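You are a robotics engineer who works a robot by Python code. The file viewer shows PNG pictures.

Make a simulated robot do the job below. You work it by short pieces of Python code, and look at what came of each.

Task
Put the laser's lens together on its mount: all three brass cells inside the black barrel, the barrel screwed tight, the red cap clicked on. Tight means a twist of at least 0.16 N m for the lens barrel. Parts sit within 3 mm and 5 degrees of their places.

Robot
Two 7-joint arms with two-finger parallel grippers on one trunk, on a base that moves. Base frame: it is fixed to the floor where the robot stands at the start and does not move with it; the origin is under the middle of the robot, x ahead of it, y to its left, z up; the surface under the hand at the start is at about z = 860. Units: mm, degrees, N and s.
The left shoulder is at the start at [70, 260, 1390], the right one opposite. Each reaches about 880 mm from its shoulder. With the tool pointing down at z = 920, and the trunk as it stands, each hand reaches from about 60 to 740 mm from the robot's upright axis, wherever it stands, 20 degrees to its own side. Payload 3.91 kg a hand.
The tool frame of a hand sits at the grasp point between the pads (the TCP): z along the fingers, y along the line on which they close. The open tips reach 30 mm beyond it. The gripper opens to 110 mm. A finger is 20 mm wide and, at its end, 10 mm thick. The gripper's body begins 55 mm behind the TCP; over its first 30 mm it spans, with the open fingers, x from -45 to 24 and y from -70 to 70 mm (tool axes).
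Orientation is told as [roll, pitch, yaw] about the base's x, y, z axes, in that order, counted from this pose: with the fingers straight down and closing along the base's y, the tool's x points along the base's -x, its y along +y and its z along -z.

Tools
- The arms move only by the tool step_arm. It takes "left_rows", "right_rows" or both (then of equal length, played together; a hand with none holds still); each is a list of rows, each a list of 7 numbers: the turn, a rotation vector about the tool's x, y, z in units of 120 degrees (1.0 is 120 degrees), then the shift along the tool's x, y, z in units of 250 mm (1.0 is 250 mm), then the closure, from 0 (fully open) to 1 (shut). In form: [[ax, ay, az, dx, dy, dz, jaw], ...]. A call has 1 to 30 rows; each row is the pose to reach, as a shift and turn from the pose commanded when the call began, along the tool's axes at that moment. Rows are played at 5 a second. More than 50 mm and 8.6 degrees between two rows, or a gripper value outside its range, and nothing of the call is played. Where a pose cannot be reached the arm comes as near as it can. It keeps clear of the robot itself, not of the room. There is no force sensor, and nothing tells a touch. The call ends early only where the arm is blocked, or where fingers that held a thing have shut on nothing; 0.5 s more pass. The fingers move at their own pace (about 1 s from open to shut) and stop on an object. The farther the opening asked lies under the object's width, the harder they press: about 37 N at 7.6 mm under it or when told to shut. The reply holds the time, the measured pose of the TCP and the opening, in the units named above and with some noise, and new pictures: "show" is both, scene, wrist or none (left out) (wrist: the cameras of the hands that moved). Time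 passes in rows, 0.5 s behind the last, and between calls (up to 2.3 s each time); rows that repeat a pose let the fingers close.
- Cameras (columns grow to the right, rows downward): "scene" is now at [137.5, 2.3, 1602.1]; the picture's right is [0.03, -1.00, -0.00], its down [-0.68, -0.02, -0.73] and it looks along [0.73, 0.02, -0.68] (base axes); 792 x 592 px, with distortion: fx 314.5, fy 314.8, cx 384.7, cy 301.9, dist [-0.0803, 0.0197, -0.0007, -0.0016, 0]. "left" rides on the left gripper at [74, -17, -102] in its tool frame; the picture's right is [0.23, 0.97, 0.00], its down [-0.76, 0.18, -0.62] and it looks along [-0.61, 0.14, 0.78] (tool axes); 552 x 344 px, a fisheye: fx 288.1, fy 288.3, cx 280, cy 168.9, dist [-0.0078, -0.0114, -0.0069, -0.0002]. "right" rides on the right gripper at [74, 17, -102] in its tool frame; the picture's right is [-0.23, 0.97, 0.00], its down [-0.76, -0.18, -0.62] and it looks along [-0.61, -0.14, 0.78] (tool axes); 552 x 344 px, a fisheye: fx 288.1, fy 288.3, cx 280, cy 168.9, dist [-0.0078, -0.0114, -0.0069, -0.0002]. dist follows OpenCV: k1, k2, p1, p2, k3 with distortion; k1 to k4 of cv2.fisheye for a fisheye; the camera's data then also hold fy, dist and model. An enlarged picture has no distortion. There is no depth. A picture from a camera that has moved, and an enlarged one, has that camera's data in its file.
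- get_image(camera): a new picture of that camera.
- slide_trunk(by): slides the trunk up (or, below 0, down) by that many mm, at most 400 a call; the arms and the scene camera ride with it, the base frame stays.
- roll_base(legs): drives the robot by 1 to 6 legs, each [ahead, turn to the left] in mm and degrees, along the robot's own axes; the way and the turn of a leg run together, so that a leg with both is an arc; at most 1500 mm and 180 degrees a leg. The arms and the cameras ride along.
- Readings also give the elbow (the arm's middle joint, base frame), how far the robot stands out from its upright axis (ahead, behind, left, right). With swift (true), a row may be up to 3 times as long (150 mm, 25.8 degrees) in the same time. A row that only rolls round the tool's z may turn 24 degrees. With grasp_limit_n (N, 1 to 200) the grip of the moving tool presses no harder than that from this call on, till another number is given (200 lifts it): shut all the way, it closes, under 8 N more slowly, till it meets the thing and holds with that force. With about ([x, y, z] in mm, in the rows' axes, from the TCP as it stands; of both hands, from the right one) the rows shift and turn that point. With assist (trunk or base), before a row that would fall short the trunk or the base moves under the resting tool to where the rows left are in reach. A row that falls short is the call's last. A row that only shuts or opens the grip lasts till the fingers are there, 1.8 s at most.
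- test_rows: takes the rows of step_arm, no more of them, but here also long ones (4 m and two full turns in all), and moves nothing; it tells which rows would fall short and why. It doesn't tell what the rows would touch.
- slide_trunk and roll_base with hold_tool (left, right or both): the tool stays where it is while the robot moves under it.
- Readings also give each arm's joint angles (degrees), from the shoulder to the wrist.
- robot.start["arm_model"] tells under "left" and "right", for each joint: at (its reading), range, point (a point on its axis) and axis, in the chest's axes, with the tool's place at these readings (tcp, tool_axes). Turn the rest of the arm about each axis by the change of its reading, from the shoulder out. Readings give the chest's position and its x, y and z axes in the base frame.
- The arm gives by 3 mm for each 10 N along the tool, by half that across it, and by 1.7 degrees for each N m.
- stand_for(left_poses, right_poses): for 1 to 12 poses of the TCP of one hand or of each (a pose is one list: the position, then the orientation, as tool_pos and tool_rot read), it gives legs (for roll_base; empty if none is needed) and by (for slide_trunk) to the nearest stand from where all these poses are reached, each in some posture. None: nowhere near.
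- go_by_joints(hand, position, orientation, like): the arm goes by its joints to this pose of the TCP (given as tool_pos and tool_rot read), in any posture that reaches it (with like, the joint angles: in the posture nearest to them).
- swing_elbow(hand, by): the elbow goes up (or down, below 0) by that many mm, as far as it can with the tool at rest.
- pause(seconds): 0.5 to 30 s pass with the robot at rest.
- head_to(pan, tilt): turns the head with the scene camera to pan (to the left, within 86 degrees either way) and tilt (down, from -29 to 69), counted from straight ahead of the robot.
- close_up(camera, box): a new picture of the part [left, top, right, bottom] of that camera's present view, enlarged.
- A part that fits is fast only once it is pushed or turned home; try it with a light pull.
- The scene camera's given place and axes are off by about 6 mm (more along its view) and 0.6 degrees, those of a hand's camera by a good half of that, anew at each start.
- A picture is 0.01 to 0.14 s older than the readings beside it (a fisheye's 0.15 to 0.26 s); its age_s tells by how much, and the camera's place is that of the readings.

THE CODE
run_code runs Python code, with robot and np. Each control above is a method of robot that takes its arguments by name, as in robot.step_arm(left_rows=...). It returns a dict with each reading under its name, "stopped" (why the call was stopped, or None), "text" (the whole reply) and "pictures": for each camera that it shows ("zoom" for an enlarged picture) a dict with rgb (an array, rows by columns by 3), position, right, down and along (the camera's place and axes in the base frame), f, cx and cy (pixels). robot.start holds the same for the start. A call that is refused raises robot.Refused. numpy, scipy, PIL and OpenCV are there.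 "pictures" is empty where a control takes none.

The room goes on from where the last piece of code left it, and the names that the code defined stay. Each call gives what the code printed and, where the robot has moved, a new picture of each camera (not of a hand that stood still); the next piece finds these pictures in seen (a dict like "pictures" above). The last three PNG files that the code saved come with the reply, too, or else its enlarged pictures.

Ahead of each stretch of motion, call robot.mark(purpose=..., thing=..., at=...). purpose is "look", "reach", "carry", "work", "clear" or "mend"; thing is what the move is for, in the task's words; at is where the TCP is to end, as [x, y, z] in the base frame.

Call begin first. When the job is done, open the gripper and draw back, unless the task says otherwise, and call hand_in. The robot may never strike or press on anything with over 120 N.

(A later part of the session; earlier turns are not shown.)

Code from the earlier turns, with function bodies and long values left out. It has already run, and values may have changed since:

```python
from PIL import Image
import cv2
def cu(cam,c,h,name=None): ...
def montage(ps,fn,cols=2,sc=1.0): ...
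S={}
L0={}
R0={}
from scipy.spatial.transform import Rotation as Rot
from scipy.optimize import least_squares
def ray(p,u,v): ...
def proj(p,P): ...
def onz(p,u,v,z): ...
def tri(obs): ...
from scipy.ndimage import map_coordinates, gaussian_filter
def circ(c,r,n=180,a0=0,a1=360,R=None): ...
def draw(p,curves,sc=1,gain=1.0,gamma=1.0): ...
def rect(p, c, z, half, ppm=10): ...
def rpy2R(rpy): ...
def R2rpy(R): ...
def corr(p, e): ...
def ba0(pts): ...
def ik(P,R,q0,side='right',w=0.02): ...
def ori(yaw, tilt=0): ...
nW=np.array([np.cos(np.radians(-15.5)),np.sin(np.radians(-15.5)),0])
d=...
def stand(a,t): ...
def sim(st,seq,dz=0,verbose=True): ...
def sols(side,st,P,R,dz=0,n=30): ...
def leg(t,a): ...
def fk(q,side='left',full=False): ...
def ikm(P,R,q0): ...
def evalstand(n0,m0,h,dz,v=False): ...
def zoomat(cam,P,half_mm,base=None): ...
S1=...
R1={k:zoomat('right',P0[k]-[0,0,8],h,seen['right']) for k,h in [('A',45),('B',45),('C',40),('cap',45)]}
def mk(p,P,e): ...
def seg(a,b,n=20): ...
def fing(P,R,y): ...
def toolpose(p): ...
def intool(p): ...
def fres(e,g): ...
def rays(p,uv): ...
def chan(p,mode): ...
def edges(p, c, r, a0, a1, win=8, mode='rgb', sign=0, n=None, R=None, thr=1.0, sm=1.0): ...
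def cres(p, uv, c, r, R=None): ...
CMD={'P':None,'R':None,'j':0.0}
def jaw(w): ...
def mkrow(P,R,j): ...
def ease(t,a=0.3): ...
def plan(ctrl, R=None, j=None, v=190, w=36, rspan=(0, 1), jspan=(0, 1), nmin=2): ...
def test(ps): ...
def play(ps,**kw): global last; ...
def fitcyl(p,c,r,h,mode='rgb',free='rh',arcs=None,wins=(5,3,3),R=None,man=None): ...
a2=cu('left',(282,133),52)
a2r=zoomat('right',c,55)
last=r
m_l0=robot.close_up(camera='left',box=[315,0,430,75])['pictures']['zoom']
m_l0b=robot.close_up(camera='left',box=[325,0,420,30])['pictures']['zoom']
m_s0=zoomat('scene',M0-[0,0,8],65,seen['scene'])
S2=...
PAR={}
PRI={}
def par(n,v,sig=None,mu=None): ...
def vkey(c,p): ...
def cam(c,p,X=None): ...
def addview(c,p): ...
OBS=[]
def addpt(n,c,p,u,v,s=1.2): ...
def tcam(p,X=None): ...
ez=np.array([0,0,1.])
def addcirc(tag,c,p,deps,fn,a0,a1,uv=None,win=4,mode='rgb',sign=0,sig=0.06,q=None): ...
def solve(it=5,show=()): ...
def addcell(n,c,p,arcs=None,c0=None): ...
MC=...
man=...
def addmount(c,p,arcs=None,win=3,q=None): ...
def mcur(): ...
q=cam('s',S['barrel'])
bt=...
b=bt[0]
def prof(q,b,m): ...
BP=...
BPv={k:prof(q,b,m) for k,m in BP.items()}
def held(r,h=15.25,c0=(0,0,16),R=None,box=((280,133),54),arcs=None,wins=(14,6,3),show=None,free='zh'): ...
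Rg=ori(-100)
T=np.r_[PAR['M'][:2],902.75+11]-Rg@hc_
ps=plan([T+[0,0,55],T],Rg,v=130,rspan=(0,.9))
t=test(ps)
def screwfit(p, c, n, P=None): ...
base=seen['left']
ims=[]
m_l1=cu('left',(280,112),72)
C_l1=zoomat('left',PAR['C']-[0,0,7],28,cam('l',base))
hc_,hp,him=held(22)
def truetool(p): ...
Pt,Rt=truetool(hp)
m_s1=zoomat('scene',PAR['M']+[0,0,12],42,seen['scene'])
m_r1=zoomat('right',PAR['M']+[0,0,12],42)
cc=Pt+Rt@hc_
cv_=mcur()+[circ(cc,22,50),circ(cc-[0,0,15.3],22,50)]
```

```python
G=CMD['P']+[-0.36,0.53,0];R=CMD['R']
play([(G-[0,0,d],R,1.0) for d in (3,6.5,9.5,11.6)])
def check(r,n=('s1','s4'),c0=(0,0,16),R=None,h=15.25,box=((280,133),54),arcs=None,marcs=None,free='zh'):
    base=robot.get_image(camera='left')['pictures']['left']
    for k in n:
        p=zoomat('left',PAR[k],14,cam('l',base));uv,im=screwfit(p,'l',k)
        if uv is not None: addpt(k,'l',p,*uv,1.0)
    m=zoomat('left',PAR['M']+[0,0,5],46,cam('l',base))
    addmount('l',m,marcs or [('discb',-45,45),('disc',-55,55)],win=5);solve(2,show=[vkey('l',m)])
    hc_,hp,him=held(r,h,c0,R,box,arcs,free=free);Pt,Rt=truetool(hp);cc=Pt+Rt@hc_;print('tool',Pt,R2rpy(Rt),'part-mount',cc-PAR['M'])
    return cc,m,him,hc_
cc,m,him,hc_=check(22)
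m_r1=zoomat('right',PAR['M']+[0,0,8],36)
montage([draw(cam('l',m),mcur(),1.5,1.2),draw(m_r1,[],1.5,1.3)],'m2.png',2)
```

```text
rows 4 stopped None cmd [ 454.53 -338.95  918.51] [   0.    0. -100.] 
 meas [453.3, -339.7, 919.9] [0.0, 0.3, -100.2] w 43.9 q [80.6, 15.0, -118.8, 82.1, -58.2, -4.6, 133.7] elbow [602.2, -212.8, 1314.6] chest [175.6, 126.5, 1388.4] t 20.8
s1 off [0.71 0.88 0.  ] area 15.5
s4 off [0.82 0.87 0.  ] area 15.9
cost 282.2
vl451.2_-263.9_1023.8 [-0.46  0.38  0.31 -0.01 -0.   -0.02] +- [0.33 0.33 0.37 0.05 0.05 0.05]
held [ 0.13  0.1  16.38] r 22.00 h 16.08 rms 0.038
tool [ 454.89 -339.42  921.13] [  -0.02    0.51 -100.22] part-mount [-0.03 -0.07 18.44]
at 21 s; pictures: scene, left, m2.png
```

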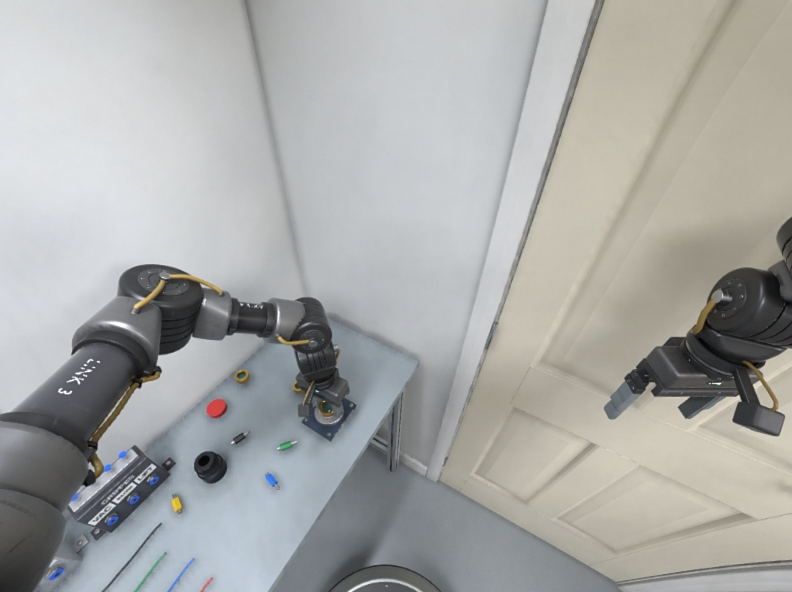

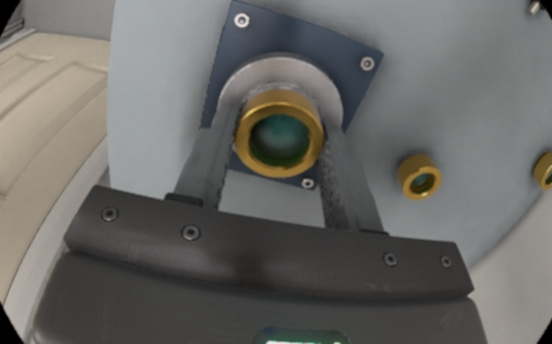

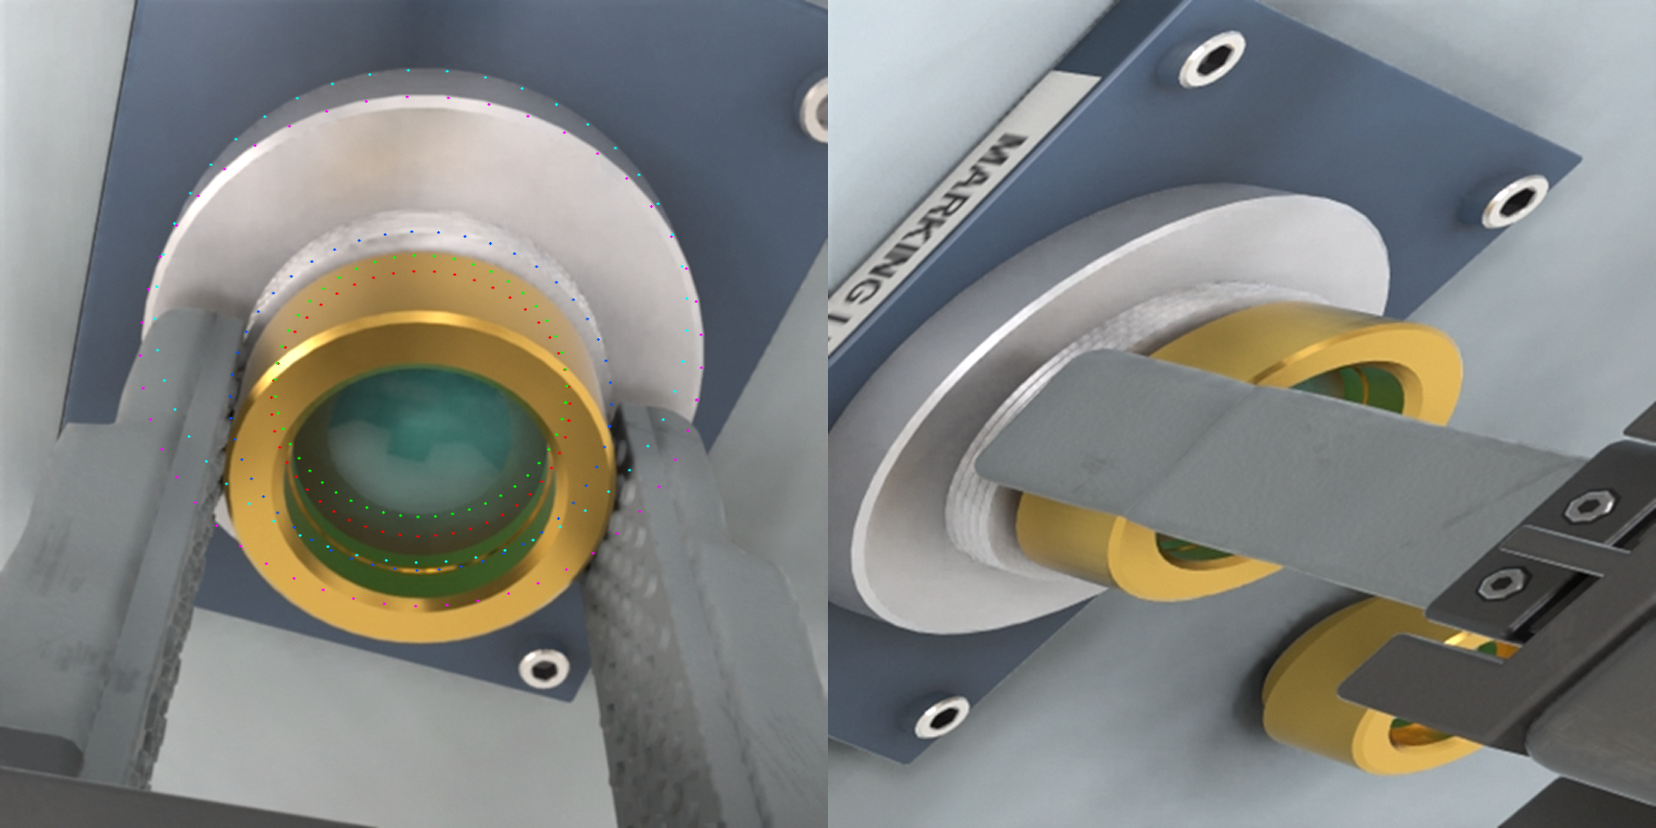

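```python
for k in list(PRI):
    if k[0]=='v': PRI[k]=(np.zeros(6),np.array([1,1,1,.07,.07,.07]))
def addview(c,p):
    k=vkey(c,p)
    if k not in PAR: par(k,np.zeros(6),[1,1,1,.07,.07,.07])
    return k
def regview(c,n,marcs):
    nm={'l':'left','r':'right','s':'scene'}[c];base=robot.get_image(camera=nm)['pictures'][nm];ims=[]
    for k in n:
        p=zoomat(nm,PAR[k],14,cam(c,base));uv,im=screwfit(p,c,k);ims.append(im)
        if uv is not None: addpt(k,c,p,*uv,1.0)
    m=zoomat(nm,PAR['M']+[0,0,8],40,cam(c,base));solve(1)
    if marcs: addmount(c,m,marcs,win=4)
    return m,ims
mr,ims=regview('r',('s1','s3','s4'),[('discb',-40,40),('disc',-50,50)])
ms,ims2=regview('s',('s1','s4'),[('discb',-40,40),('disc',-50,50)])
solve(3,show=['el','er','M','Ms',vkey('r',mr),vkey('s',ms),vkey('l',m)])
hc_,hp,him=held(22);Pt,Rt=truetool(hp);cc=Pt+Rt@hc_;print(cc-PAR['M'])
cv_=[circ(cc,22,70),circ(cc-[0,0,15.3],22,70),circ(PAR['M']+[0,0,1.5],22,70),circ(*MC['disc'](PAR),70)]
montage(ims+ims2,'m1.png',5)
mr2=zoomat('right',PAR['M']+[0,0,8],24,cam('r',robot.get_image(camera='right')['pictures']['right']))
montage([draw(cam('r',mr2),cv_,1.6,1.3),draw(cam('s',ms),cv_,1.5)[:,150:-150]],'m2.png',2)
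```

```text
s1 off [ 1.27 -2.01  0.  ] area 15.6
s3 off [ 1.12 -2.1   0.  ] area 15.1
s4 off [ 1.17 -1.97  0.  ] area 15.4
cost 328.7
s1 off [ 0.13 -0.75  0.  ] area 15.0
s4 off [ 0.13 -0.66  0.  ] area 14.6
cost 283.7
cost 250.2
el [ 0.85 -1.02 -1.62  0.42 -0.1  -0.22  0.09] +- [0.25 0.4  0.66 0.11 0.08 0.06 0.21]
er [-0.05  3.39 -3.33  0.13  0.1  -0.21 -0.16] +- [0.87 0.95 1.17 0.08 0.08 0.07 0.21]
M [ 454.94 -339.28  885.99] +- [0.49 0.55 0.77]
Ms [ 18.59   4.65  23.6    0.86  35.99  -7.24 -18.15] +- [0.04 0.12 0.12 0.27 0.06 0.12 0.12]
vr-109.7_-242.4_1316.5 [ 0.19 -0.69 -0.3   0.03  0.01 -0.04] +- [0.79 0.76 0.81 0.06 0.06 0.06]
vs212.2_-6.0_1600.8 [ 0.04  0.08 -0.22 -0.02  0.    0.01] +- [0.79 0.81 0.91 0.06 0.06 0.06]
vl451.2_-263.9_1023.8 [-0.68  0.43  0.52 -0.    0.   -0.04] +- [0.5  0.48 0.5  0.07 0.07 0.06]
held [ 0.14  0.09 16.34] r 22.00 h 16.09 rms 0.035
[-0.11 -0.04 18.66]
at 21 s; pictures: m1.png, m2.png
```

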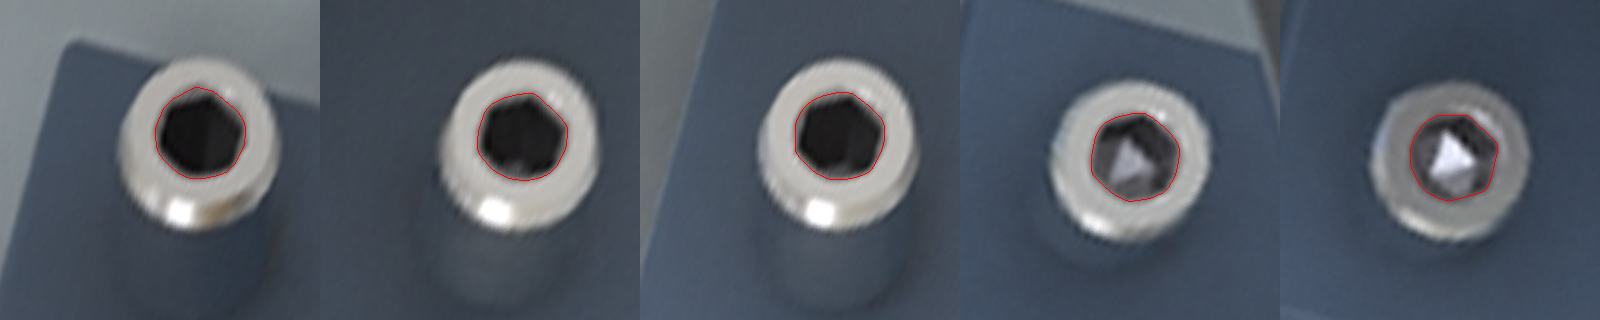

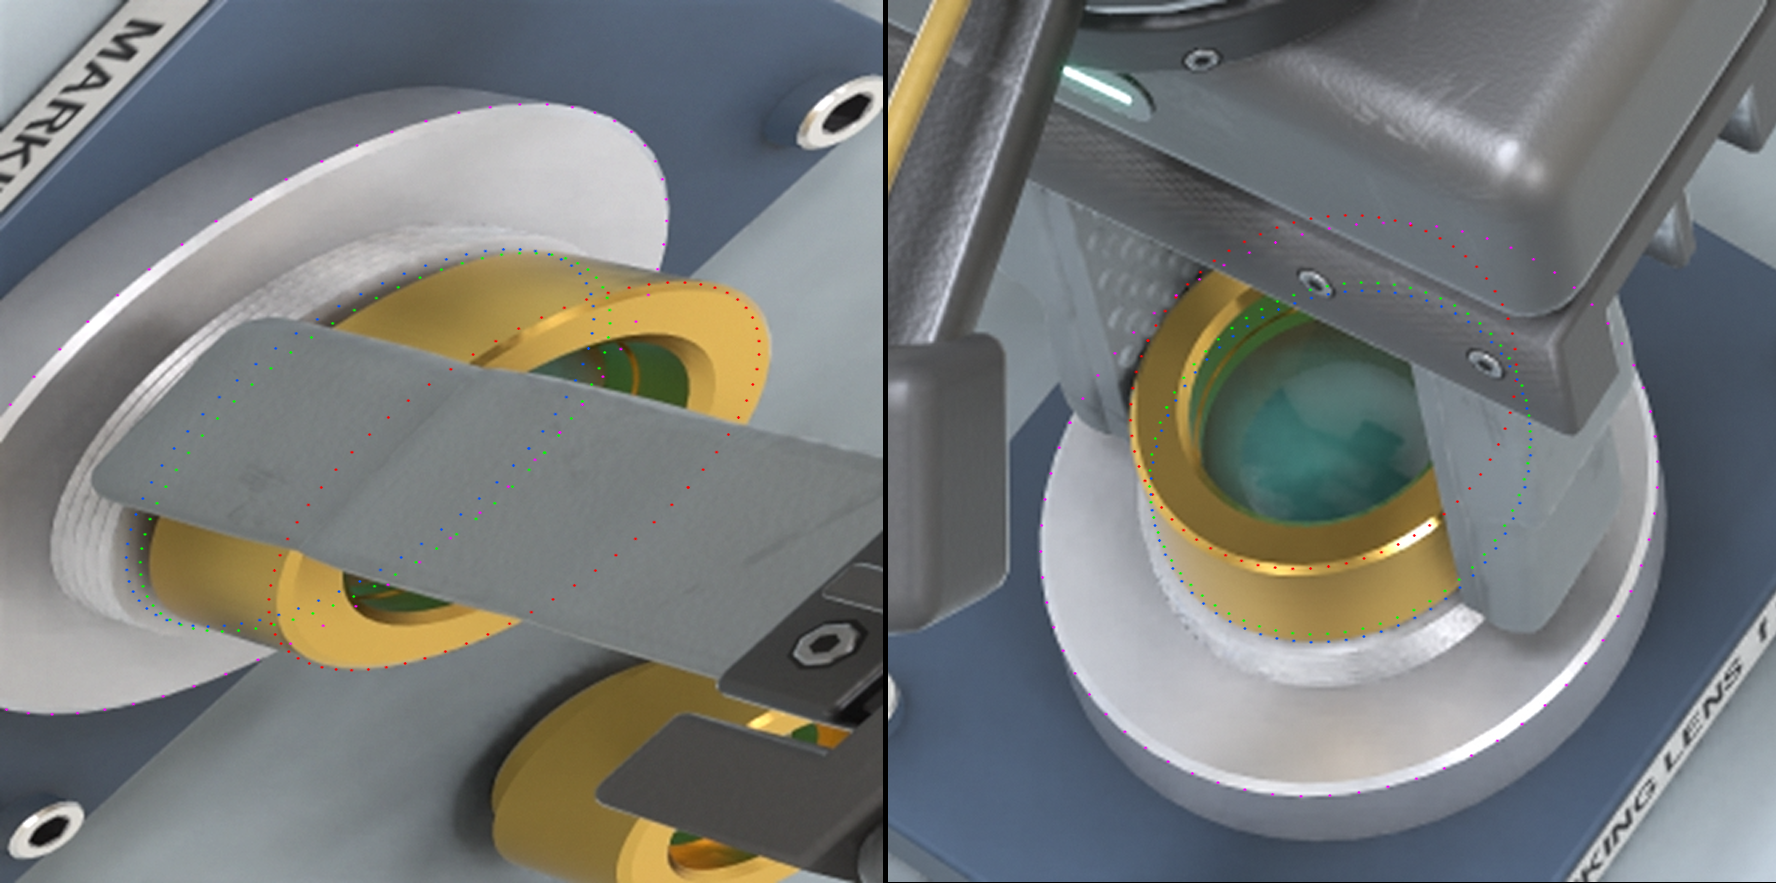

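```python
def tiltR(a): return Rot.from_rotvec(np.radians([a[0],a[1],0])).as_matrix()
def posefit(views,c,circles,a=(0,0),wins=(9,5,3),ta=30):
    # views: (camera, [(circle index,a0,a1)]); circles: (r,dz)
    x=np.r_[c,a].astype(float)
    for w in wins:
        R=tiltR(x[3:]);Es=[(q,k,edges(q,x[:3]+R[:,2]*circles[k][1],circles[k][0],a0,a1,w,R=R)) for q,arcs in views for k,a0,a1 in arcs]
        def res(x):
            R=tiltR(x[3:]);return np.concatenate([cres(q,e,x[:3]+R[:,2]*circles[k][1],circles[k][0],R) for q,k,e in Es if len(e)]+[x[3:]/ta*.1])
        s=least_squares(res,x,loss='cauchy',f_scale=.08);x=s.x
    R=tiltR(x[3:]);ims=[]
    for q,_ in views:
        im=draw(q,[circ(x[:3]+R[:,2]*dz,r,60,R=R) for r,dz in circles],1.3,1.2)
        for q2_,k,e in Es:
            if q2_ is q:
                for u,v in e: cv2.circle(im,(int((u+.5)*1.3),int((v+.5)*1.3)),2,(255,255,255),1)
        ims.append(im if im.shape[1]<800 else im[23:-23,156:-156])
    print('centre-M',x[:3]-PAR['M'],'axis',R[:,2]*57.3,'rms %.3f'%np.sqrt(np.median(s.fun**2)))
    return x[:3],R,ims
c,R,ims=posefit([(cam('l',hp),[(0,122,238),(1,-55,55)]),(cam('r',mr2),[(0,85,150),(0,210,275),(1,35,75),(1,-80,-55)]),(cam('s',ms),[(0,-95,-75),(1,-70,30)])],cc,[(22,0),(22,-15.3)])
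print('spigot end',c-R[:,2]*20-PAR['M'])
montage(ims,'m2.png',3)
```

```text
centre-M [-1.    0.6  18.95] axis [-3.87  0.74 57.16] rms 0.102
spigot end [ 0.35  0.34 -1.  ]
at 21 s; pictures: none, as the robot has not moved
```

View /workdir/runs/start0/m2.png

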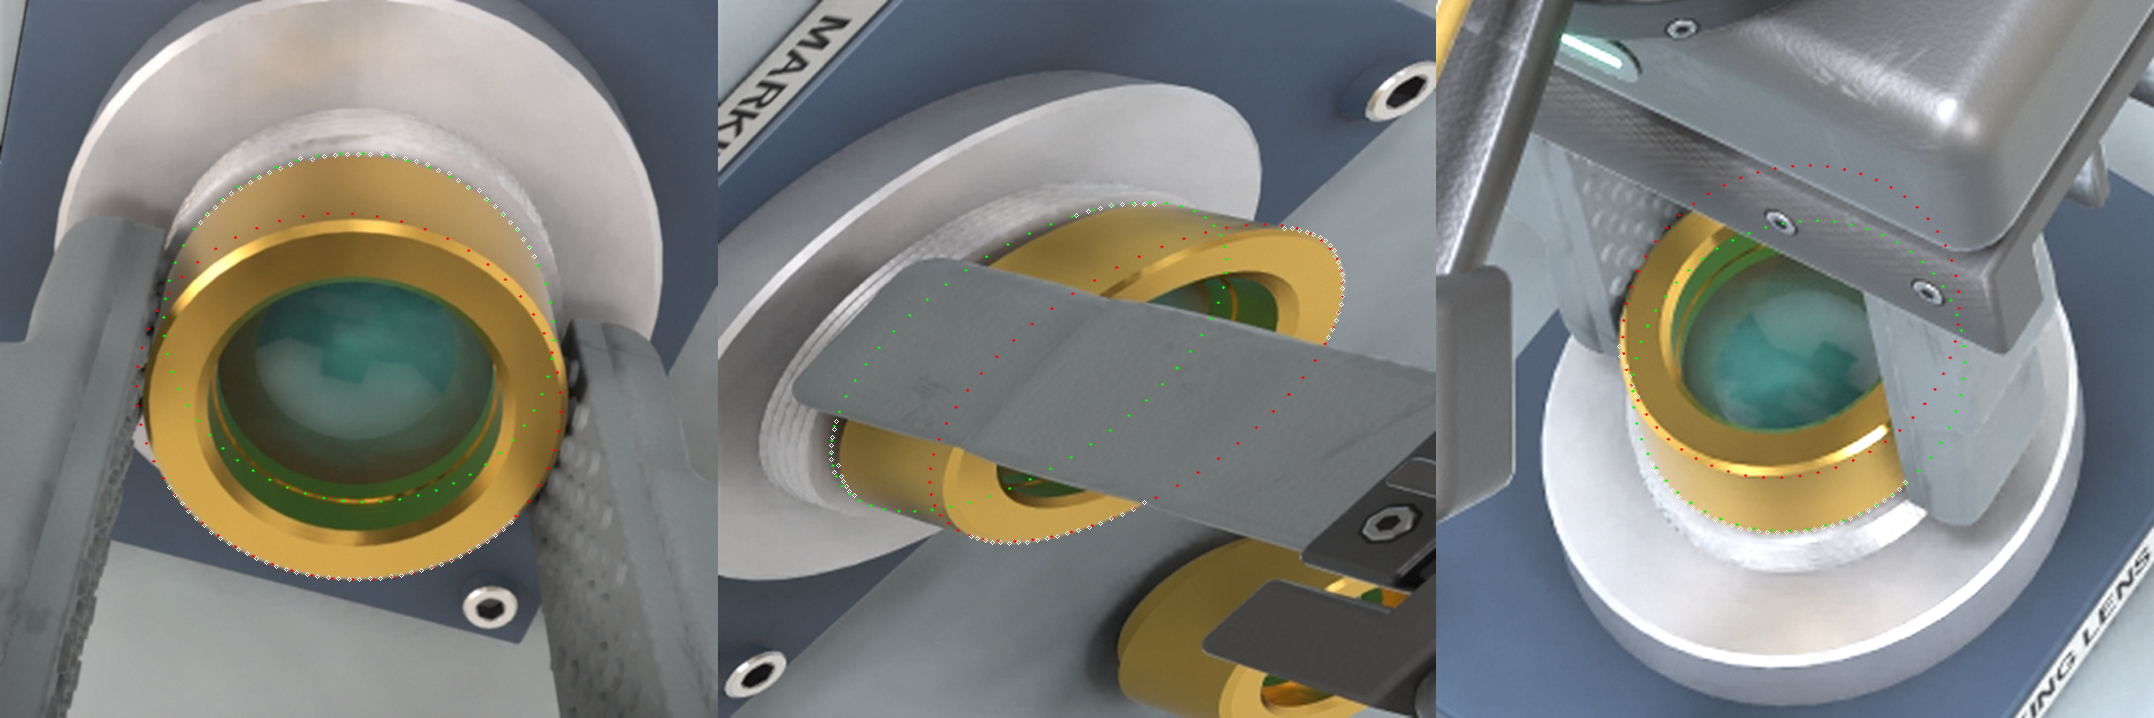

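```python
def chan(p,mode):
    im=p['rgb'].astype(float)
    if mode=='brass': return ((im[...,0]-im[...,2]))[...,None]
    if mode=='sat': return ((im[...,0]-im[...,2])/(im[...,0]+10)*200)[...,None]
    if mode=='red': return (im[...,0]-im[...,1])[...,None]
    if mode=='gray': return im.mean(2)[...,None]
    if mode=='log': return 60*np.log(im.mean(2)+8)[...,None]
    return im
def posefit(views,c,circles,a=(0,0),wins=(9,5,3),ta=30,mode='brass',gain=1.2):
    x=np.r_[c,a].astype(float)
    for w in wins:
        R=tiltR(x[3:]);Es=[(q,A[0],edges(q,x[:3]+R[:,2]*circles[A[0]][1],circles[A[0]][0],A[1],A[2],w,(A[3] if len(A)>3 else mode),-1 if (A[3] if len(A)>3 else mode) in('brass','red') else 0,R=R)) for q,arcs in views for A in arcs]
        def res(x):
            R=tiltR(x[3:]);return np.concatenate([cres(q,e,x[:3]+R[:,2]*circles[k][1],circles[k][0],R) for q,k,e in Es if len(e)]+[(x[3:]-a)/ta*.1])
        s=least_squares(res,x,loss='soft_l1',f_scale=.06);x=s.x
    R=tiltR(x[3:]);ims=[]
    for q,_ in views:
        im=draw(q,[circ(x[:3]+R[:,2]*dz,r,60,R=R) for r,dz in circles],1.3,gain)
        for q2_,k,e in Es:
            if q2_ is q:
                for u,v in e[::2]: cv2.circle(im,(int((u+.5)*1.3),int((v+.5)*1.3)),2,(255,255,255),1)
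        ims.append(im if im.shape[1]<800 else im[23:-23,156:-156])
    print('centre-M',x[:3]-PAR['M'],'axis',R[:,2]*57.3,'rms %.3f'%np.sqrt(np.median(s.fun**2)))
    return x[:3],R,ims
c,R,ims=posefit([(cam('l',hp),[(0,122,238),(1,-55,55)]),(cam('r',mr2),[(0,85,150),(0,210,275),(1,35,75),(1,-80,-55)]),(cam('s',ms),[(0,-95,-75),(1,-70,30)])],cc,[(22,0),(22,-15.3)])
print('spigot end',c-R[:,2]*20-PAR['M'])
old=np.array(Image.open('109_zoom.png').convert('RGB'))
d=np.stack([old[...,0],hp['rgb'][...,0],hp['rgb'][...,0]],2)
_n=[0]
def save(ims,cols=2,sc=1.0):
    _n[0]+=1;montage(ims,'v%03d.png'%_n[0],cols,sc)
save(ims+[cv2.resize(d,None,fx=1.3,fy=1.3)],2)
```

```text
centre-M [-0.22  0.46 19.12] axis [-0.69 -0.28 57.3 ] rms 0.102
spigot end [ 0.02  0.56 -0.88]
Traceback (most recent call last):
  File "code36", line 28, in <module>
    old=np.array(Image.open('109_zoom.png').convert('RGB'))
                 ~~~~~~~~~~^^^^^^^^^^^^^^^^
FileNotFoundError: [Errno 2] No such file or directory: '109_zoom.png'
at 21 s; pictures: none, as the robot has not moved
```

```python
_n=[0]
def save(ims,cols=2,sc=1.0):
    _n[0]+=1;montage(ims,'v%03d.png'%_n[0],cols,sc)
print(hp['age_s'],mr2['age_s'],ms['age_s'])
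e1=zoomat('right',PAR['M']+[-8,-21,3],9,cam('r',robot.get_image(camera='right')['pictures']['right']))
save(ims+[draw(e1,[],1.3,1.3)],2)
```

```text
0.168 0.175 0.026
at 21 s; pictures: v001.png
```

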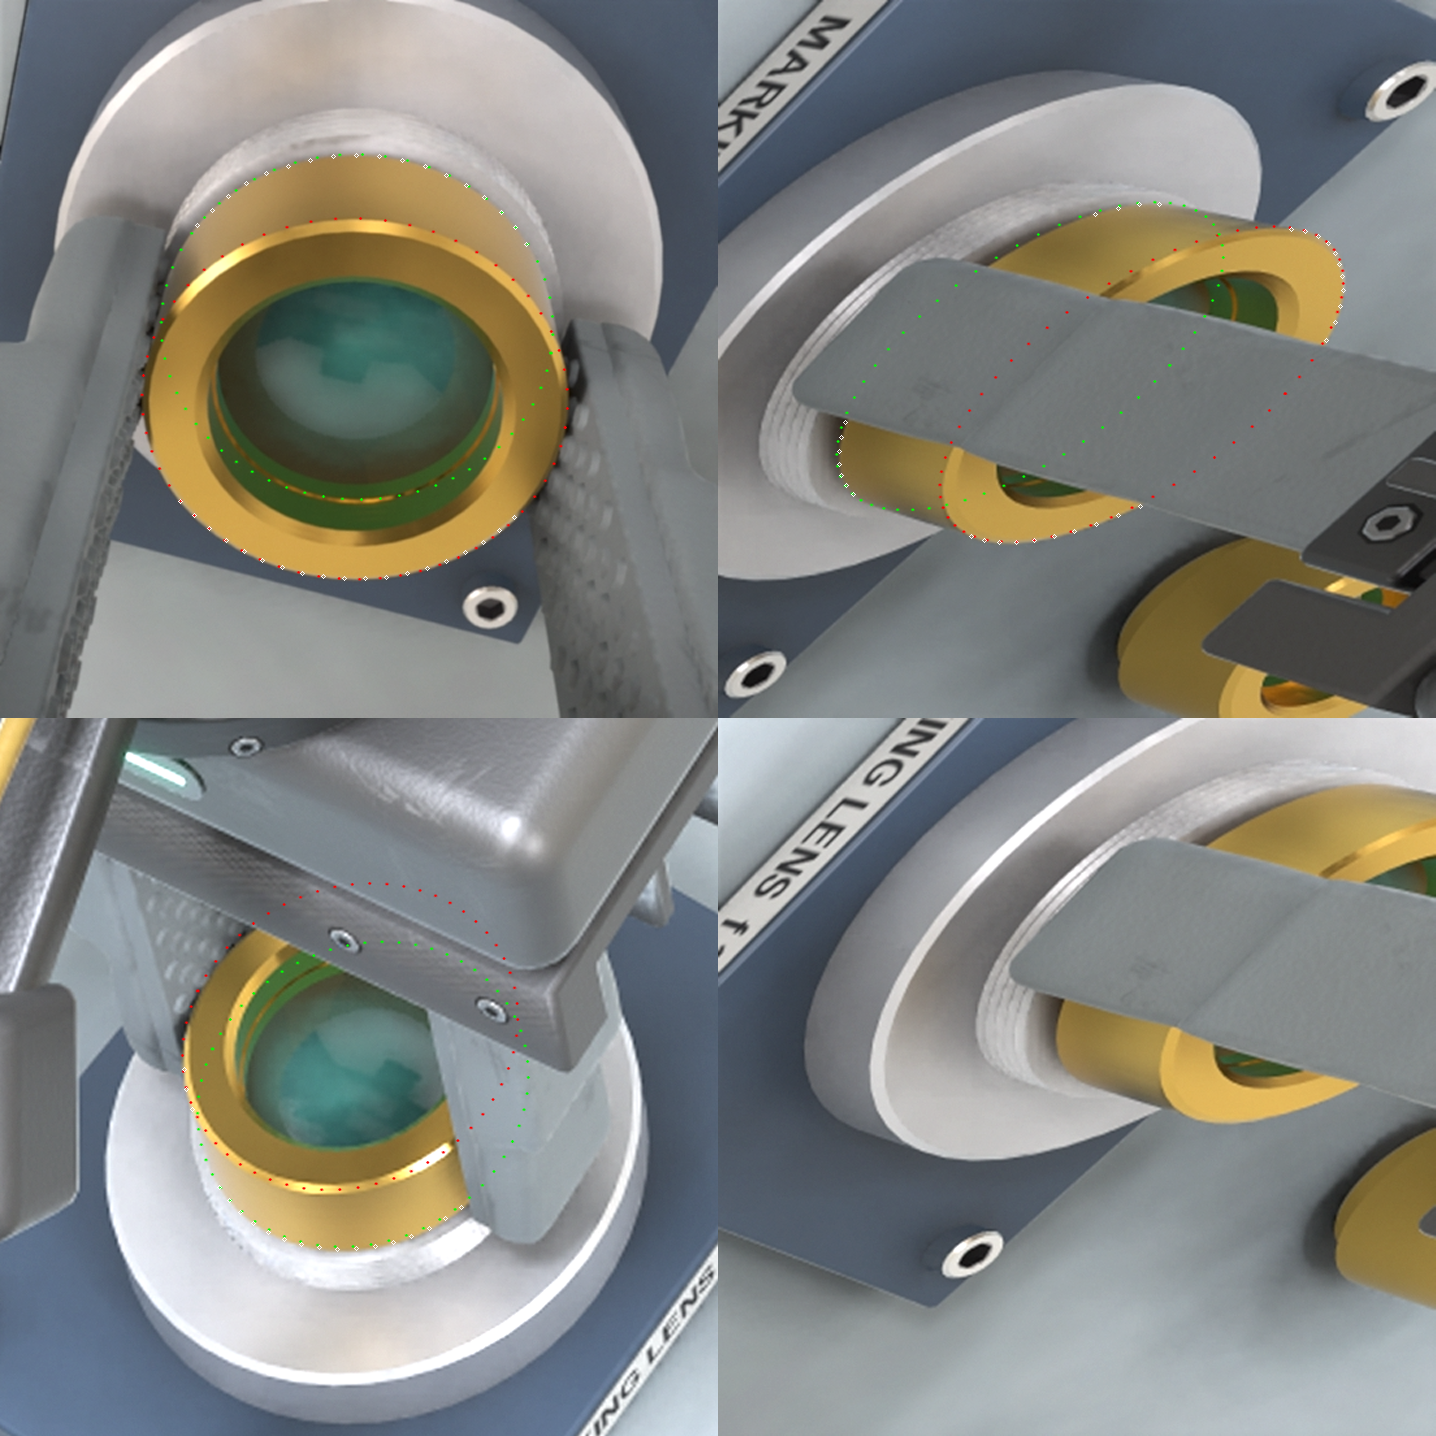

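```python
robot.mark(purpose='work',thing='large brass cell',at=[455,-339,918])
G=CMD['P']+[0,-0.2,0];R=CMD['R']
play([(G-[0,0,d],R,1.0) for d in (1.5,2.8)])
cc,m,him,hc_=check(22)
m_r1=zoomat('right',PAR['M']+[0,0,8],30)
save([draw(cam('l',m),mcur(),1.4,1.2),draw(m_r1,[],1.4,1.3)])
```

```text
rows 2 stopped None cmd [ 454.53 -339.15  915.71] [   0.    0. -100.] 
 meas [453.4, -339.5, 919.9] [0.0, 0.1, -99.8] w 43.8 q [80.4, 15.1, -118.7, 81.8, -58.0, -4.9, 133.8] elbow [603.2, -211.7, 1313.2] chest [175.5, 128.2, 1388.5] t 21.4
s1 off [0.43 1.33 0.  ] area 15.7
s4 off [-0.1  1.4  0. ] area 16.0
cost 365.1
vl450.2_-262.2_1022.9 [-0.11 -0.42  1.64 -0.01 -0.    0.02] +- [0.46 0.45 0.47 0.07 0.07 0.06]
held [ 0.49 -0.02 15.94] r 22.00 h 15.40 rms 0.018
tool [ 454.75 -338.48  919.14] [  0.12   0.2  -99.95] part-mount [-0.05  1.15 16.83]
at 21 s; pictures: scene, v002.png
```

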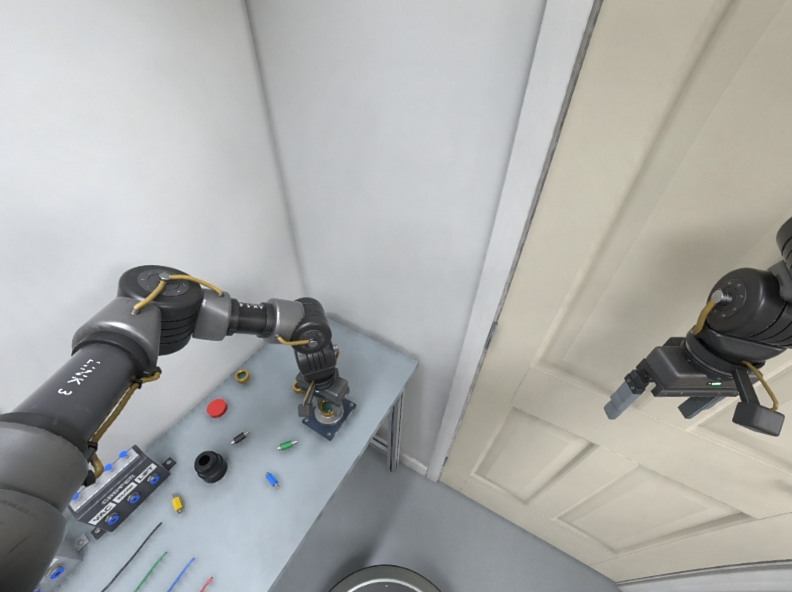

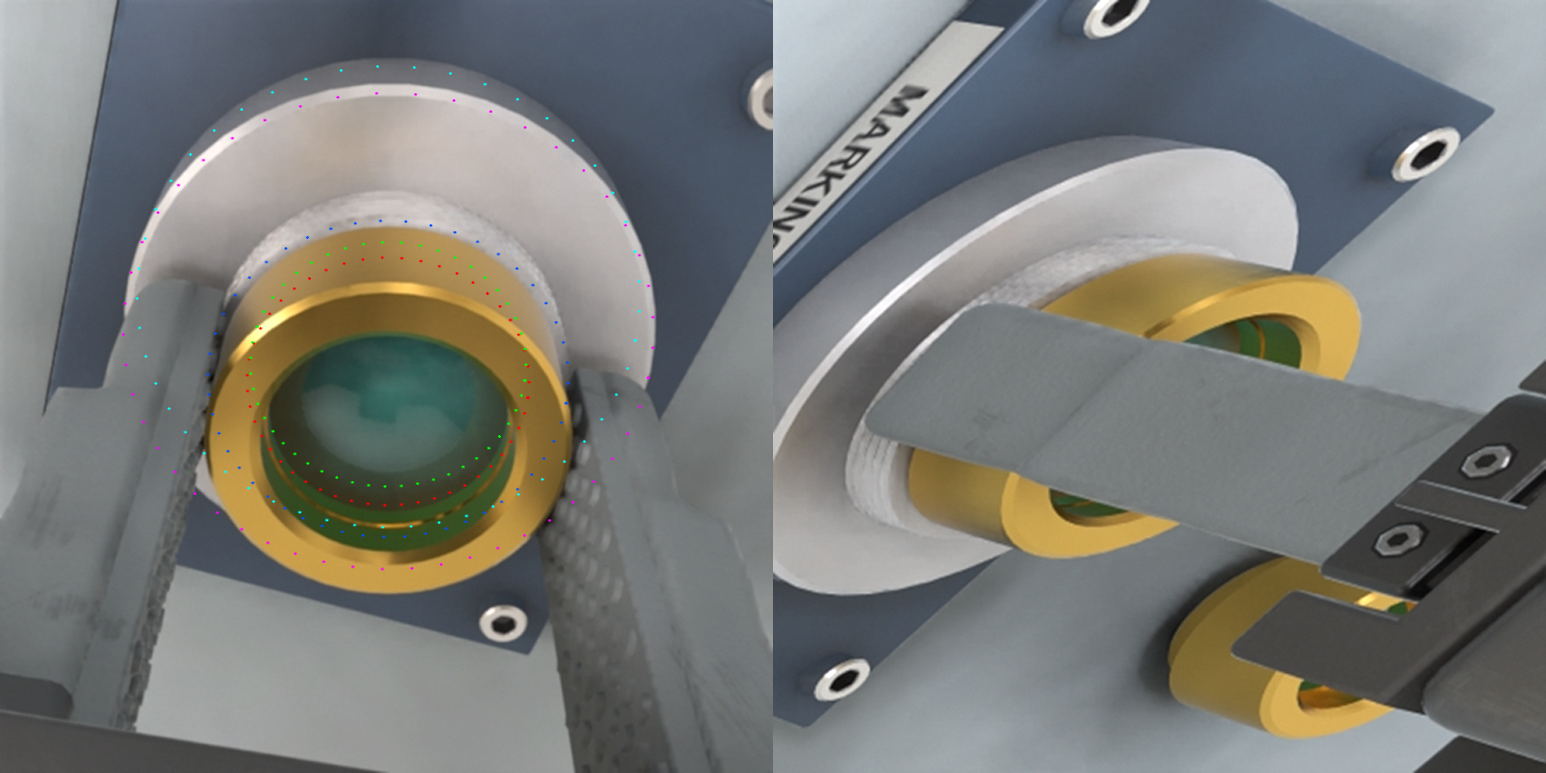

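```python
kk=vkey('l',m);OBS[:]=[o for o in OBS if not(o[0][0]=='c' and o[0][2]==kk)];solve(2)
addmount('l',m,[('discb',-45,45),('disc',-55,55)],win=3);solve(2,show=[kk,'M','B','el'])
Pt,Rt=truetool(m);print('A seated',Pt+Rt@hc_-PAR['M'])
def check(r,n=('s1','s4'),c0=(0,0,16),R=None,h=15.25,box=((280,133),54),arcs=None,marcs=None,free='zh'):
    m,ims=regview('l',n,marcs if marcs is not None else [('discb',-45,45),('disc',-55,55)]);solve(2,show=[vkey('l',m)])
    hc_,hp,him=held(r,h,c0,R,box,arcs,free=free);Pt,Rt=truetool(hp);cc=Pt+Rt@hc_;print('tool',Pt,R2rpy(Rt),'part-mount',cc-PAR['M'])
    return cc,m,him,hc_
for p,uv in [(S2['B'],(0,388/.75)),(S2['B'],(443/.75,0)),(S2['cap'],(0,293/.75))]: print('edge n',onz(cam('s',p),*uv,859.2)@nW)
print('edge n',onz(cam('r',R1['B']),276,377,859.2)@nW,'B',PAR['B']@nW,'cap',PAR['cap']@nW)
def boxe(x,y,z,n=12):
    out=[]
    for a in y:
        for b in z: out.append(seg([x[0],a,b],[x[1],a,b],n))
    for a in x:
        for b in z: out.append(seg([a,y[0],b],[a,y[1],b],n))
        for b in y: out.append(seg([a,b,z[0]],[a,b,z[1]],n))
    return np.concatenate(out)
GB=[boxe((-46,-20),(-20,20),(-62,-100)),boxe((-20,24),(-61,61),(-55,-100))]
P2,R2=truetool(a2)
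wv=robot.close_up(camera='scene',box=[240,265,380,425])['pictures']['zoom']
def armpts(q,r=None):
    r=r or last;A=np.array(r['chest axes']).T;return fk(q,'left',True)[2]@A.T+np.array(r['chest position'])
J=armpts(last['left_joint angles']);qq=cam('s',wv)
def sph(q,c,r):
    z=q['position']-c;z/=np.linalg.norm(z);x=np.cross(z,[0,0,1]);x/=np.linalg.norm(x);return circ(c,r,60,R=np.stack([x,np.cross(z,x),z],1))
save([draw(cam('r',a2r),[g@R2.T+P2 for g in GB],1.3,1.4),draw(qq,[sph(qq,J[3],85),sph(qq,J[4],70),sph(qq,J[5],58),sph(qq,J[6],50)],1.3,1.3)])
A_=np.array(last['chest axes']).T;ch=np.array(last['chest position'])
for yaw,tl in [(-45,20),(-45,16),(-40,18),(-50,20)]:
    Rg=ori(yaw,tl);T=PAR['B']-[0,0,5]-Rg@[0,0,24.5]
    q,e=ik(A_.T@(T-ch),A_.T@Rg,np.array(last['left_joint angles']),'left');J=armpts(q)
    print(yaw,tl,T,q.round(0),round(e,1),'boxes',[((g@Rg.T+T)@nW).max().round() for g in GB],'arm',(J[3:]@nW+[85,70,58,50]).round(),'low corner',(T+Rg@[10,0,30])[2]-(PAR['B'][2]-15.3))
```

```text
cost 254.1
cost 255.1
vl450.2_-262.2_1022.9 [-0.13  0.48  1.46 -0.01 -0.02  0.02] +- [0.46 0.45 0.46 0.07 0.07 0.06]
M [ 454.96 -339.    886.14] +- [0.44 0.51 0.75]
B [ 729.86 -367.96  879.39] +- [0.63 0.69 0.75]
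el [ 0.84 -1.   -1.56  0.43 -0.1  -0.22  0.08] +- [0.24 0.4  0.66 0.11 0.08 0.06 0.21]
A seated [-0.13  0.46 17.77]
edge n 847.5310498716368
edge n 847.6205092013763
edge n 846.9468823322122
edge n 847.2869737064416 B 801.6508482609677 cap 786.7158343592438
-45 20 [ 723.94 -362.03  897.41] [  74.   37. -115.   69.  -45.  -18.  154.] 0.0 boxes [np.float64(823.0), np.float64(824.0)] arm [810. 809. 796. 804.] low corner 1.7114891524207678
-45 16 [ 725.09 -363.18  897.94] [  75.   36. -114.   65.  -47.  -12.  153.] 0.0 boxes [np.float64(829.0), np.float64(829.0)] arm [806. 818. 808. 813.] low corner 2.2566871141691536
-40 18 [ 724.06 -363.09  897.69] [  74.   36. -114.   66.  -48.  -16.  158.] 0.0 boxes [np.float64(825.0), np.float64(822.0)] arm [805. 811. 799. 807.] low corner 1.9790192166271936
-50 20 [ 724.48 -361.54  897.41] [  75.   38. -116.   70.  -43.  -17.  149.] 0.0 boxes [np.float64(824.0), np.float64(829.0)] arm [813. 812. 799. 807.] low corner 1.7114891524207678
at 21 s; pictures: none, as the robot has not moved
```

```python
import os;print(os.getcwd(),os.listdir('.'))
save([draw(cam('r',a2r),[g@R2.T+P2 for g in GB],1.3,1.4),draw(qq,[sph(qq,J[3],85)]+[sph(qq,j,r) for j,r in zip(armpts(last['left_joint angles'])[4:],(70,58,50))],1.3,1.3)])
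```

```text
/workdir/runs/start0 ['now.json', '.link', 'm2.png', '.new', 'v002.png', '.mark', '.shown', 'm1.png', 'printed.txt', 'v003.png', 'pics', 'm3.png', 'v001.png']
at 21 s; pictures: none, as the robot has not moved
```

View /workdir/runs/start0/v004.png

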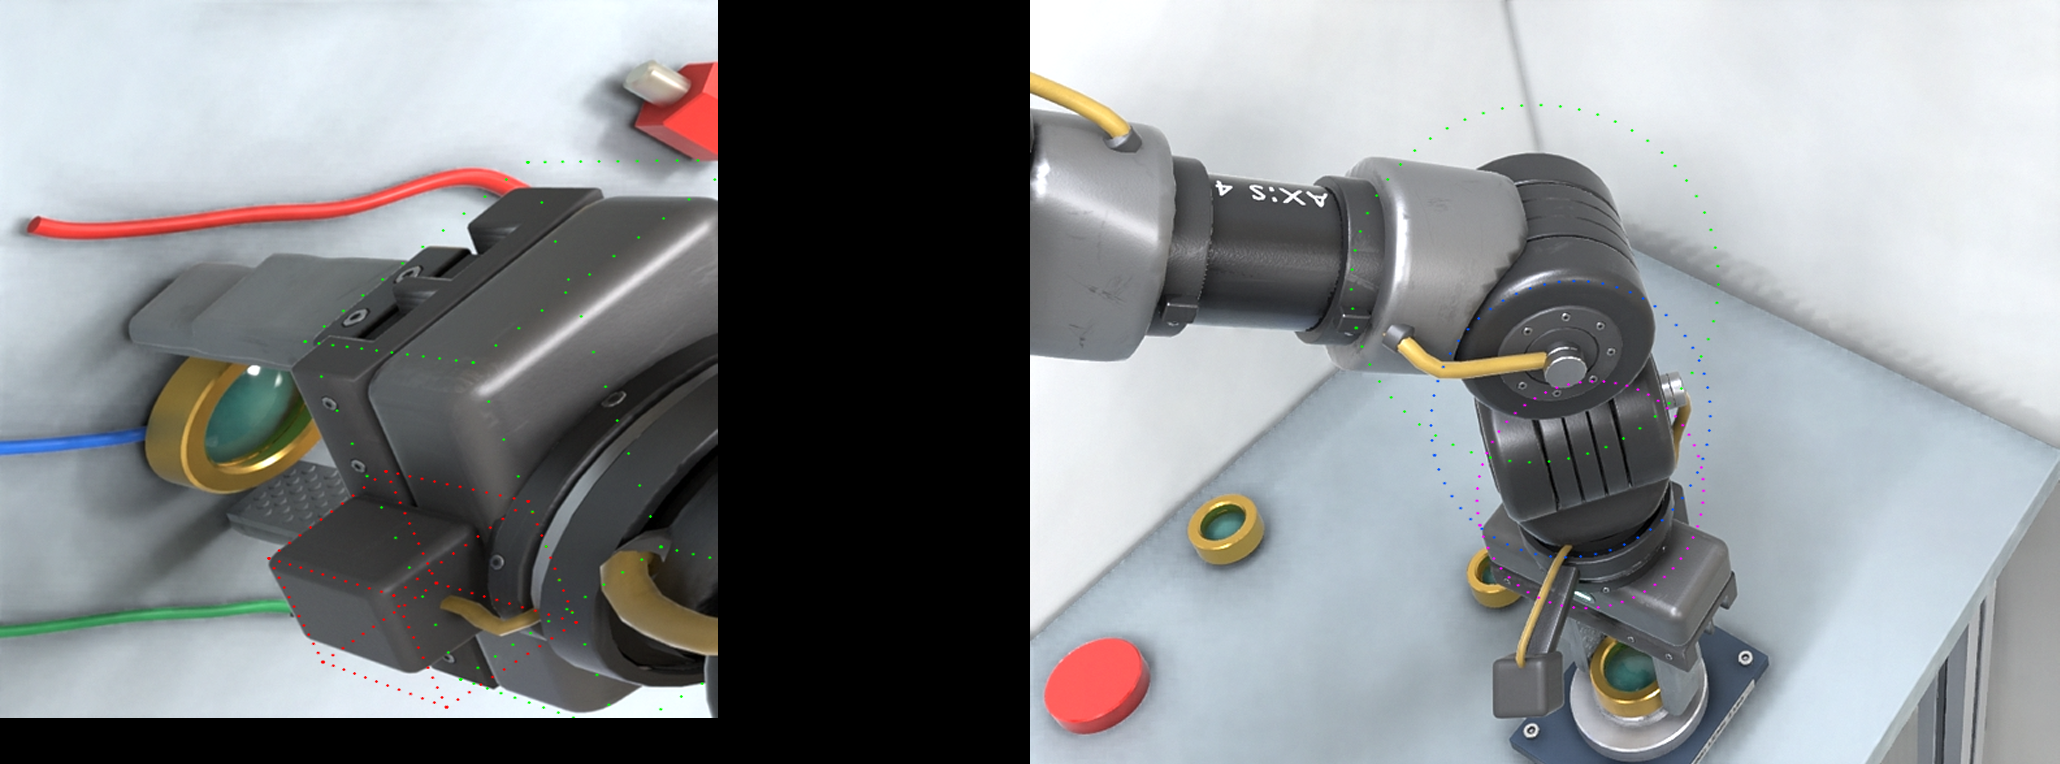

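```python
robot.mark(purpose='clear',thing='large brass cell',at=[455,-339,960])
G=CMD['P']+[0,0,3];R=CMD['R']
play([(G,R,1.0),(G,R,jaw(60))])
RB=ori(-42,16);GBp=PAR['B']-[0,0,5]-RB@[0,0,24.5];pre=GBp-RB[:,2]*32
ps=plan([G+[0,0,75],G+[0,0,85],pre-RB[:,2]*70,pre],RB,v=170,rspan=(.12,.85))
for p in ps[:5]: print(p[0]-G)
t=test(ps);print(t)
if 'short' not in t and last['left_grip_width']>52:
    robot.mark(purpose='reach',thing='middle brass cell',at=[float(a) for a in GBp]);play(ps)
    print((armpts(last['left_joint angles'])[3:]@nW+[85,70,58,50]).round())
```

```text
rows 2 stopped None cmd [ 454.53 -339.15  918.71] [   0.    0. -100.] 
 meas [455.8, -338.5, 916.0] [0.0, 0.1, -99.8] w 59.7 q [80.3, 15.1, -118.7, 81.9, -58.0, -5.0, 133.8] elbow [606.4, -213.8, 1308.0] chest [176.8, 126.7, 1388.9] t 22.3
[ 0.   -0.    3.44]
[ 0.11 -0.   13.76]
[ 1.61 -0.04 30.89]
[11.79 -0.3  52.3 ]
[35.73 -1.01 65.22]
every row is in reach
rows 16 stopped None cmd [ 718.29 -357.54  928.7 ] [  0. -16. -42.] 
 meas [719.2, -357.7, 928.4] [0.3, -15.8, -42.2] w 59.7 q [77.5, 38.3, -112.2, 71.6, -53.0, -15.1, 158.1] elbow [725.7, -119.7, 1311.1] chest [175.9, 127.4, 1391.1] t 25.8
[816. 813. 799. 805.]
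at 26 s; pictures: scene, left
```

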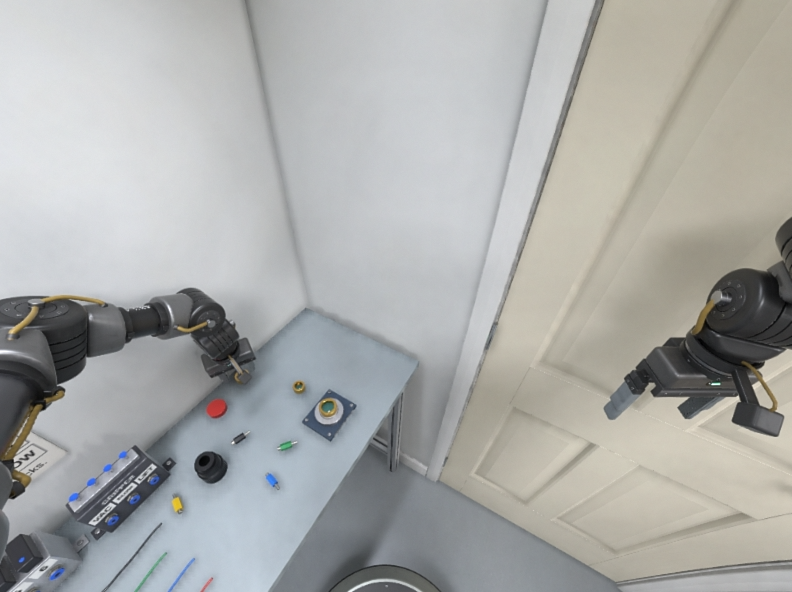

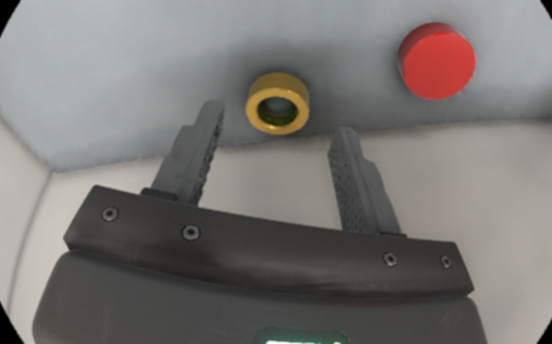

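```python
base=seen['left']
B_l=zoomat('left',PAR['B']-[0,0,7],27,cam('l',base));cap_l=zoomat('left',PAR['cap']-[0,0,5],33,cam('l',base))
addcell('B','l',B_l);addcell('cap','l',cap_l)
mr,_=regview('r',('s1','s3','s4'),[('discb',-40,40),('disc',-50,50)])
ms,_=regview('s',('s1','s2','s3','s4'),[('discb',-40,40),('disc',-50,50)])
solve(3,show=['el','B','cap','capr','M',vkey('l',B_l)])
cA_,R_,ims=posefit([(cam('r',mr),[(0,100,260),(1,-75,75)]),(cam('s',ms),[(0,100,260),(1,-70,70)])],PAR['M']+[0,0,17.5],[(22,0),(22,-15.3)])
q=cam('l',B_l);c,r,h,rms,_=fitcyl(q,PAR['B'],19,15.3,free='zh');Pt,Rt=truetool(B_l);print(c,h,rms,'tool',Pt,R2rpy(Rt),'in tool',Rt.T@(c-[0,0,5]-Pt))
save(ims+[draw(q,[circ(c,19,60),circ(c-[0,0,h],19,60)],1.3,1.3),draw(cam('l',cap_l),[circ(PAR['cap'],24.5,60),circ(PAR['cap']-[0,0,12.8],24.5,60)],1.3)])
```

```text
s1 off [ 0.67 -1.47  0.  ] area 17.7
s3 off [ 1.06 -1.57  0.  ] area 15.0
s4 off [ 0.82 -1.49  0.  ] area 15.1
cost 649.3
s1 off [ 0.1  -0.56  0.  ] area 15.0
s2 off [ 0.4  -0.73  0.  ] area 14.1
s3 off [ 0.32 -0.67  0.  ] area 14.9
s4 off [ 0.05 -0.52  0.  ] area 14.9
cost 294.6
cost 269.0
el [ 0.74 -0.87 -1.73  0.47 -0.06 -0.24  0.12] +- [0.23 0.38 0.64 0.1  0.08 0.06 0.2 ]
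B [ 730.27 -367.69  879.38] +- [0.56 0.6  0.71]
cap [ 743.06 -265.92  871.18] +- [0.57 0.56 0.76]
capr [24.5  12.77] +- [0.07 0.23]
M [ 455.28 -338.97  886.18] +- [0.4  0.46 0.73]
vl635.3_-303.0_1007.6 [-1.04 -0.24 -1.19  0.03 -0.02  0.03] +- [0.55 0.47 0.51 0.07 0.06 0.05]
centre-M [-0.09  0.5  17.07] axis [ 0.18 -0.32 57.3 ] rms 0.061
[ 730.2  -367.62  879.49] 15.22905047396862 0.013045430702347342 tool [ 718.75 -356.44  929.72] [  0.21 -15.51 -42.25] in tool [-0.65 -0.8  57.5 ]
at 26 s; pictures: v005.png
```

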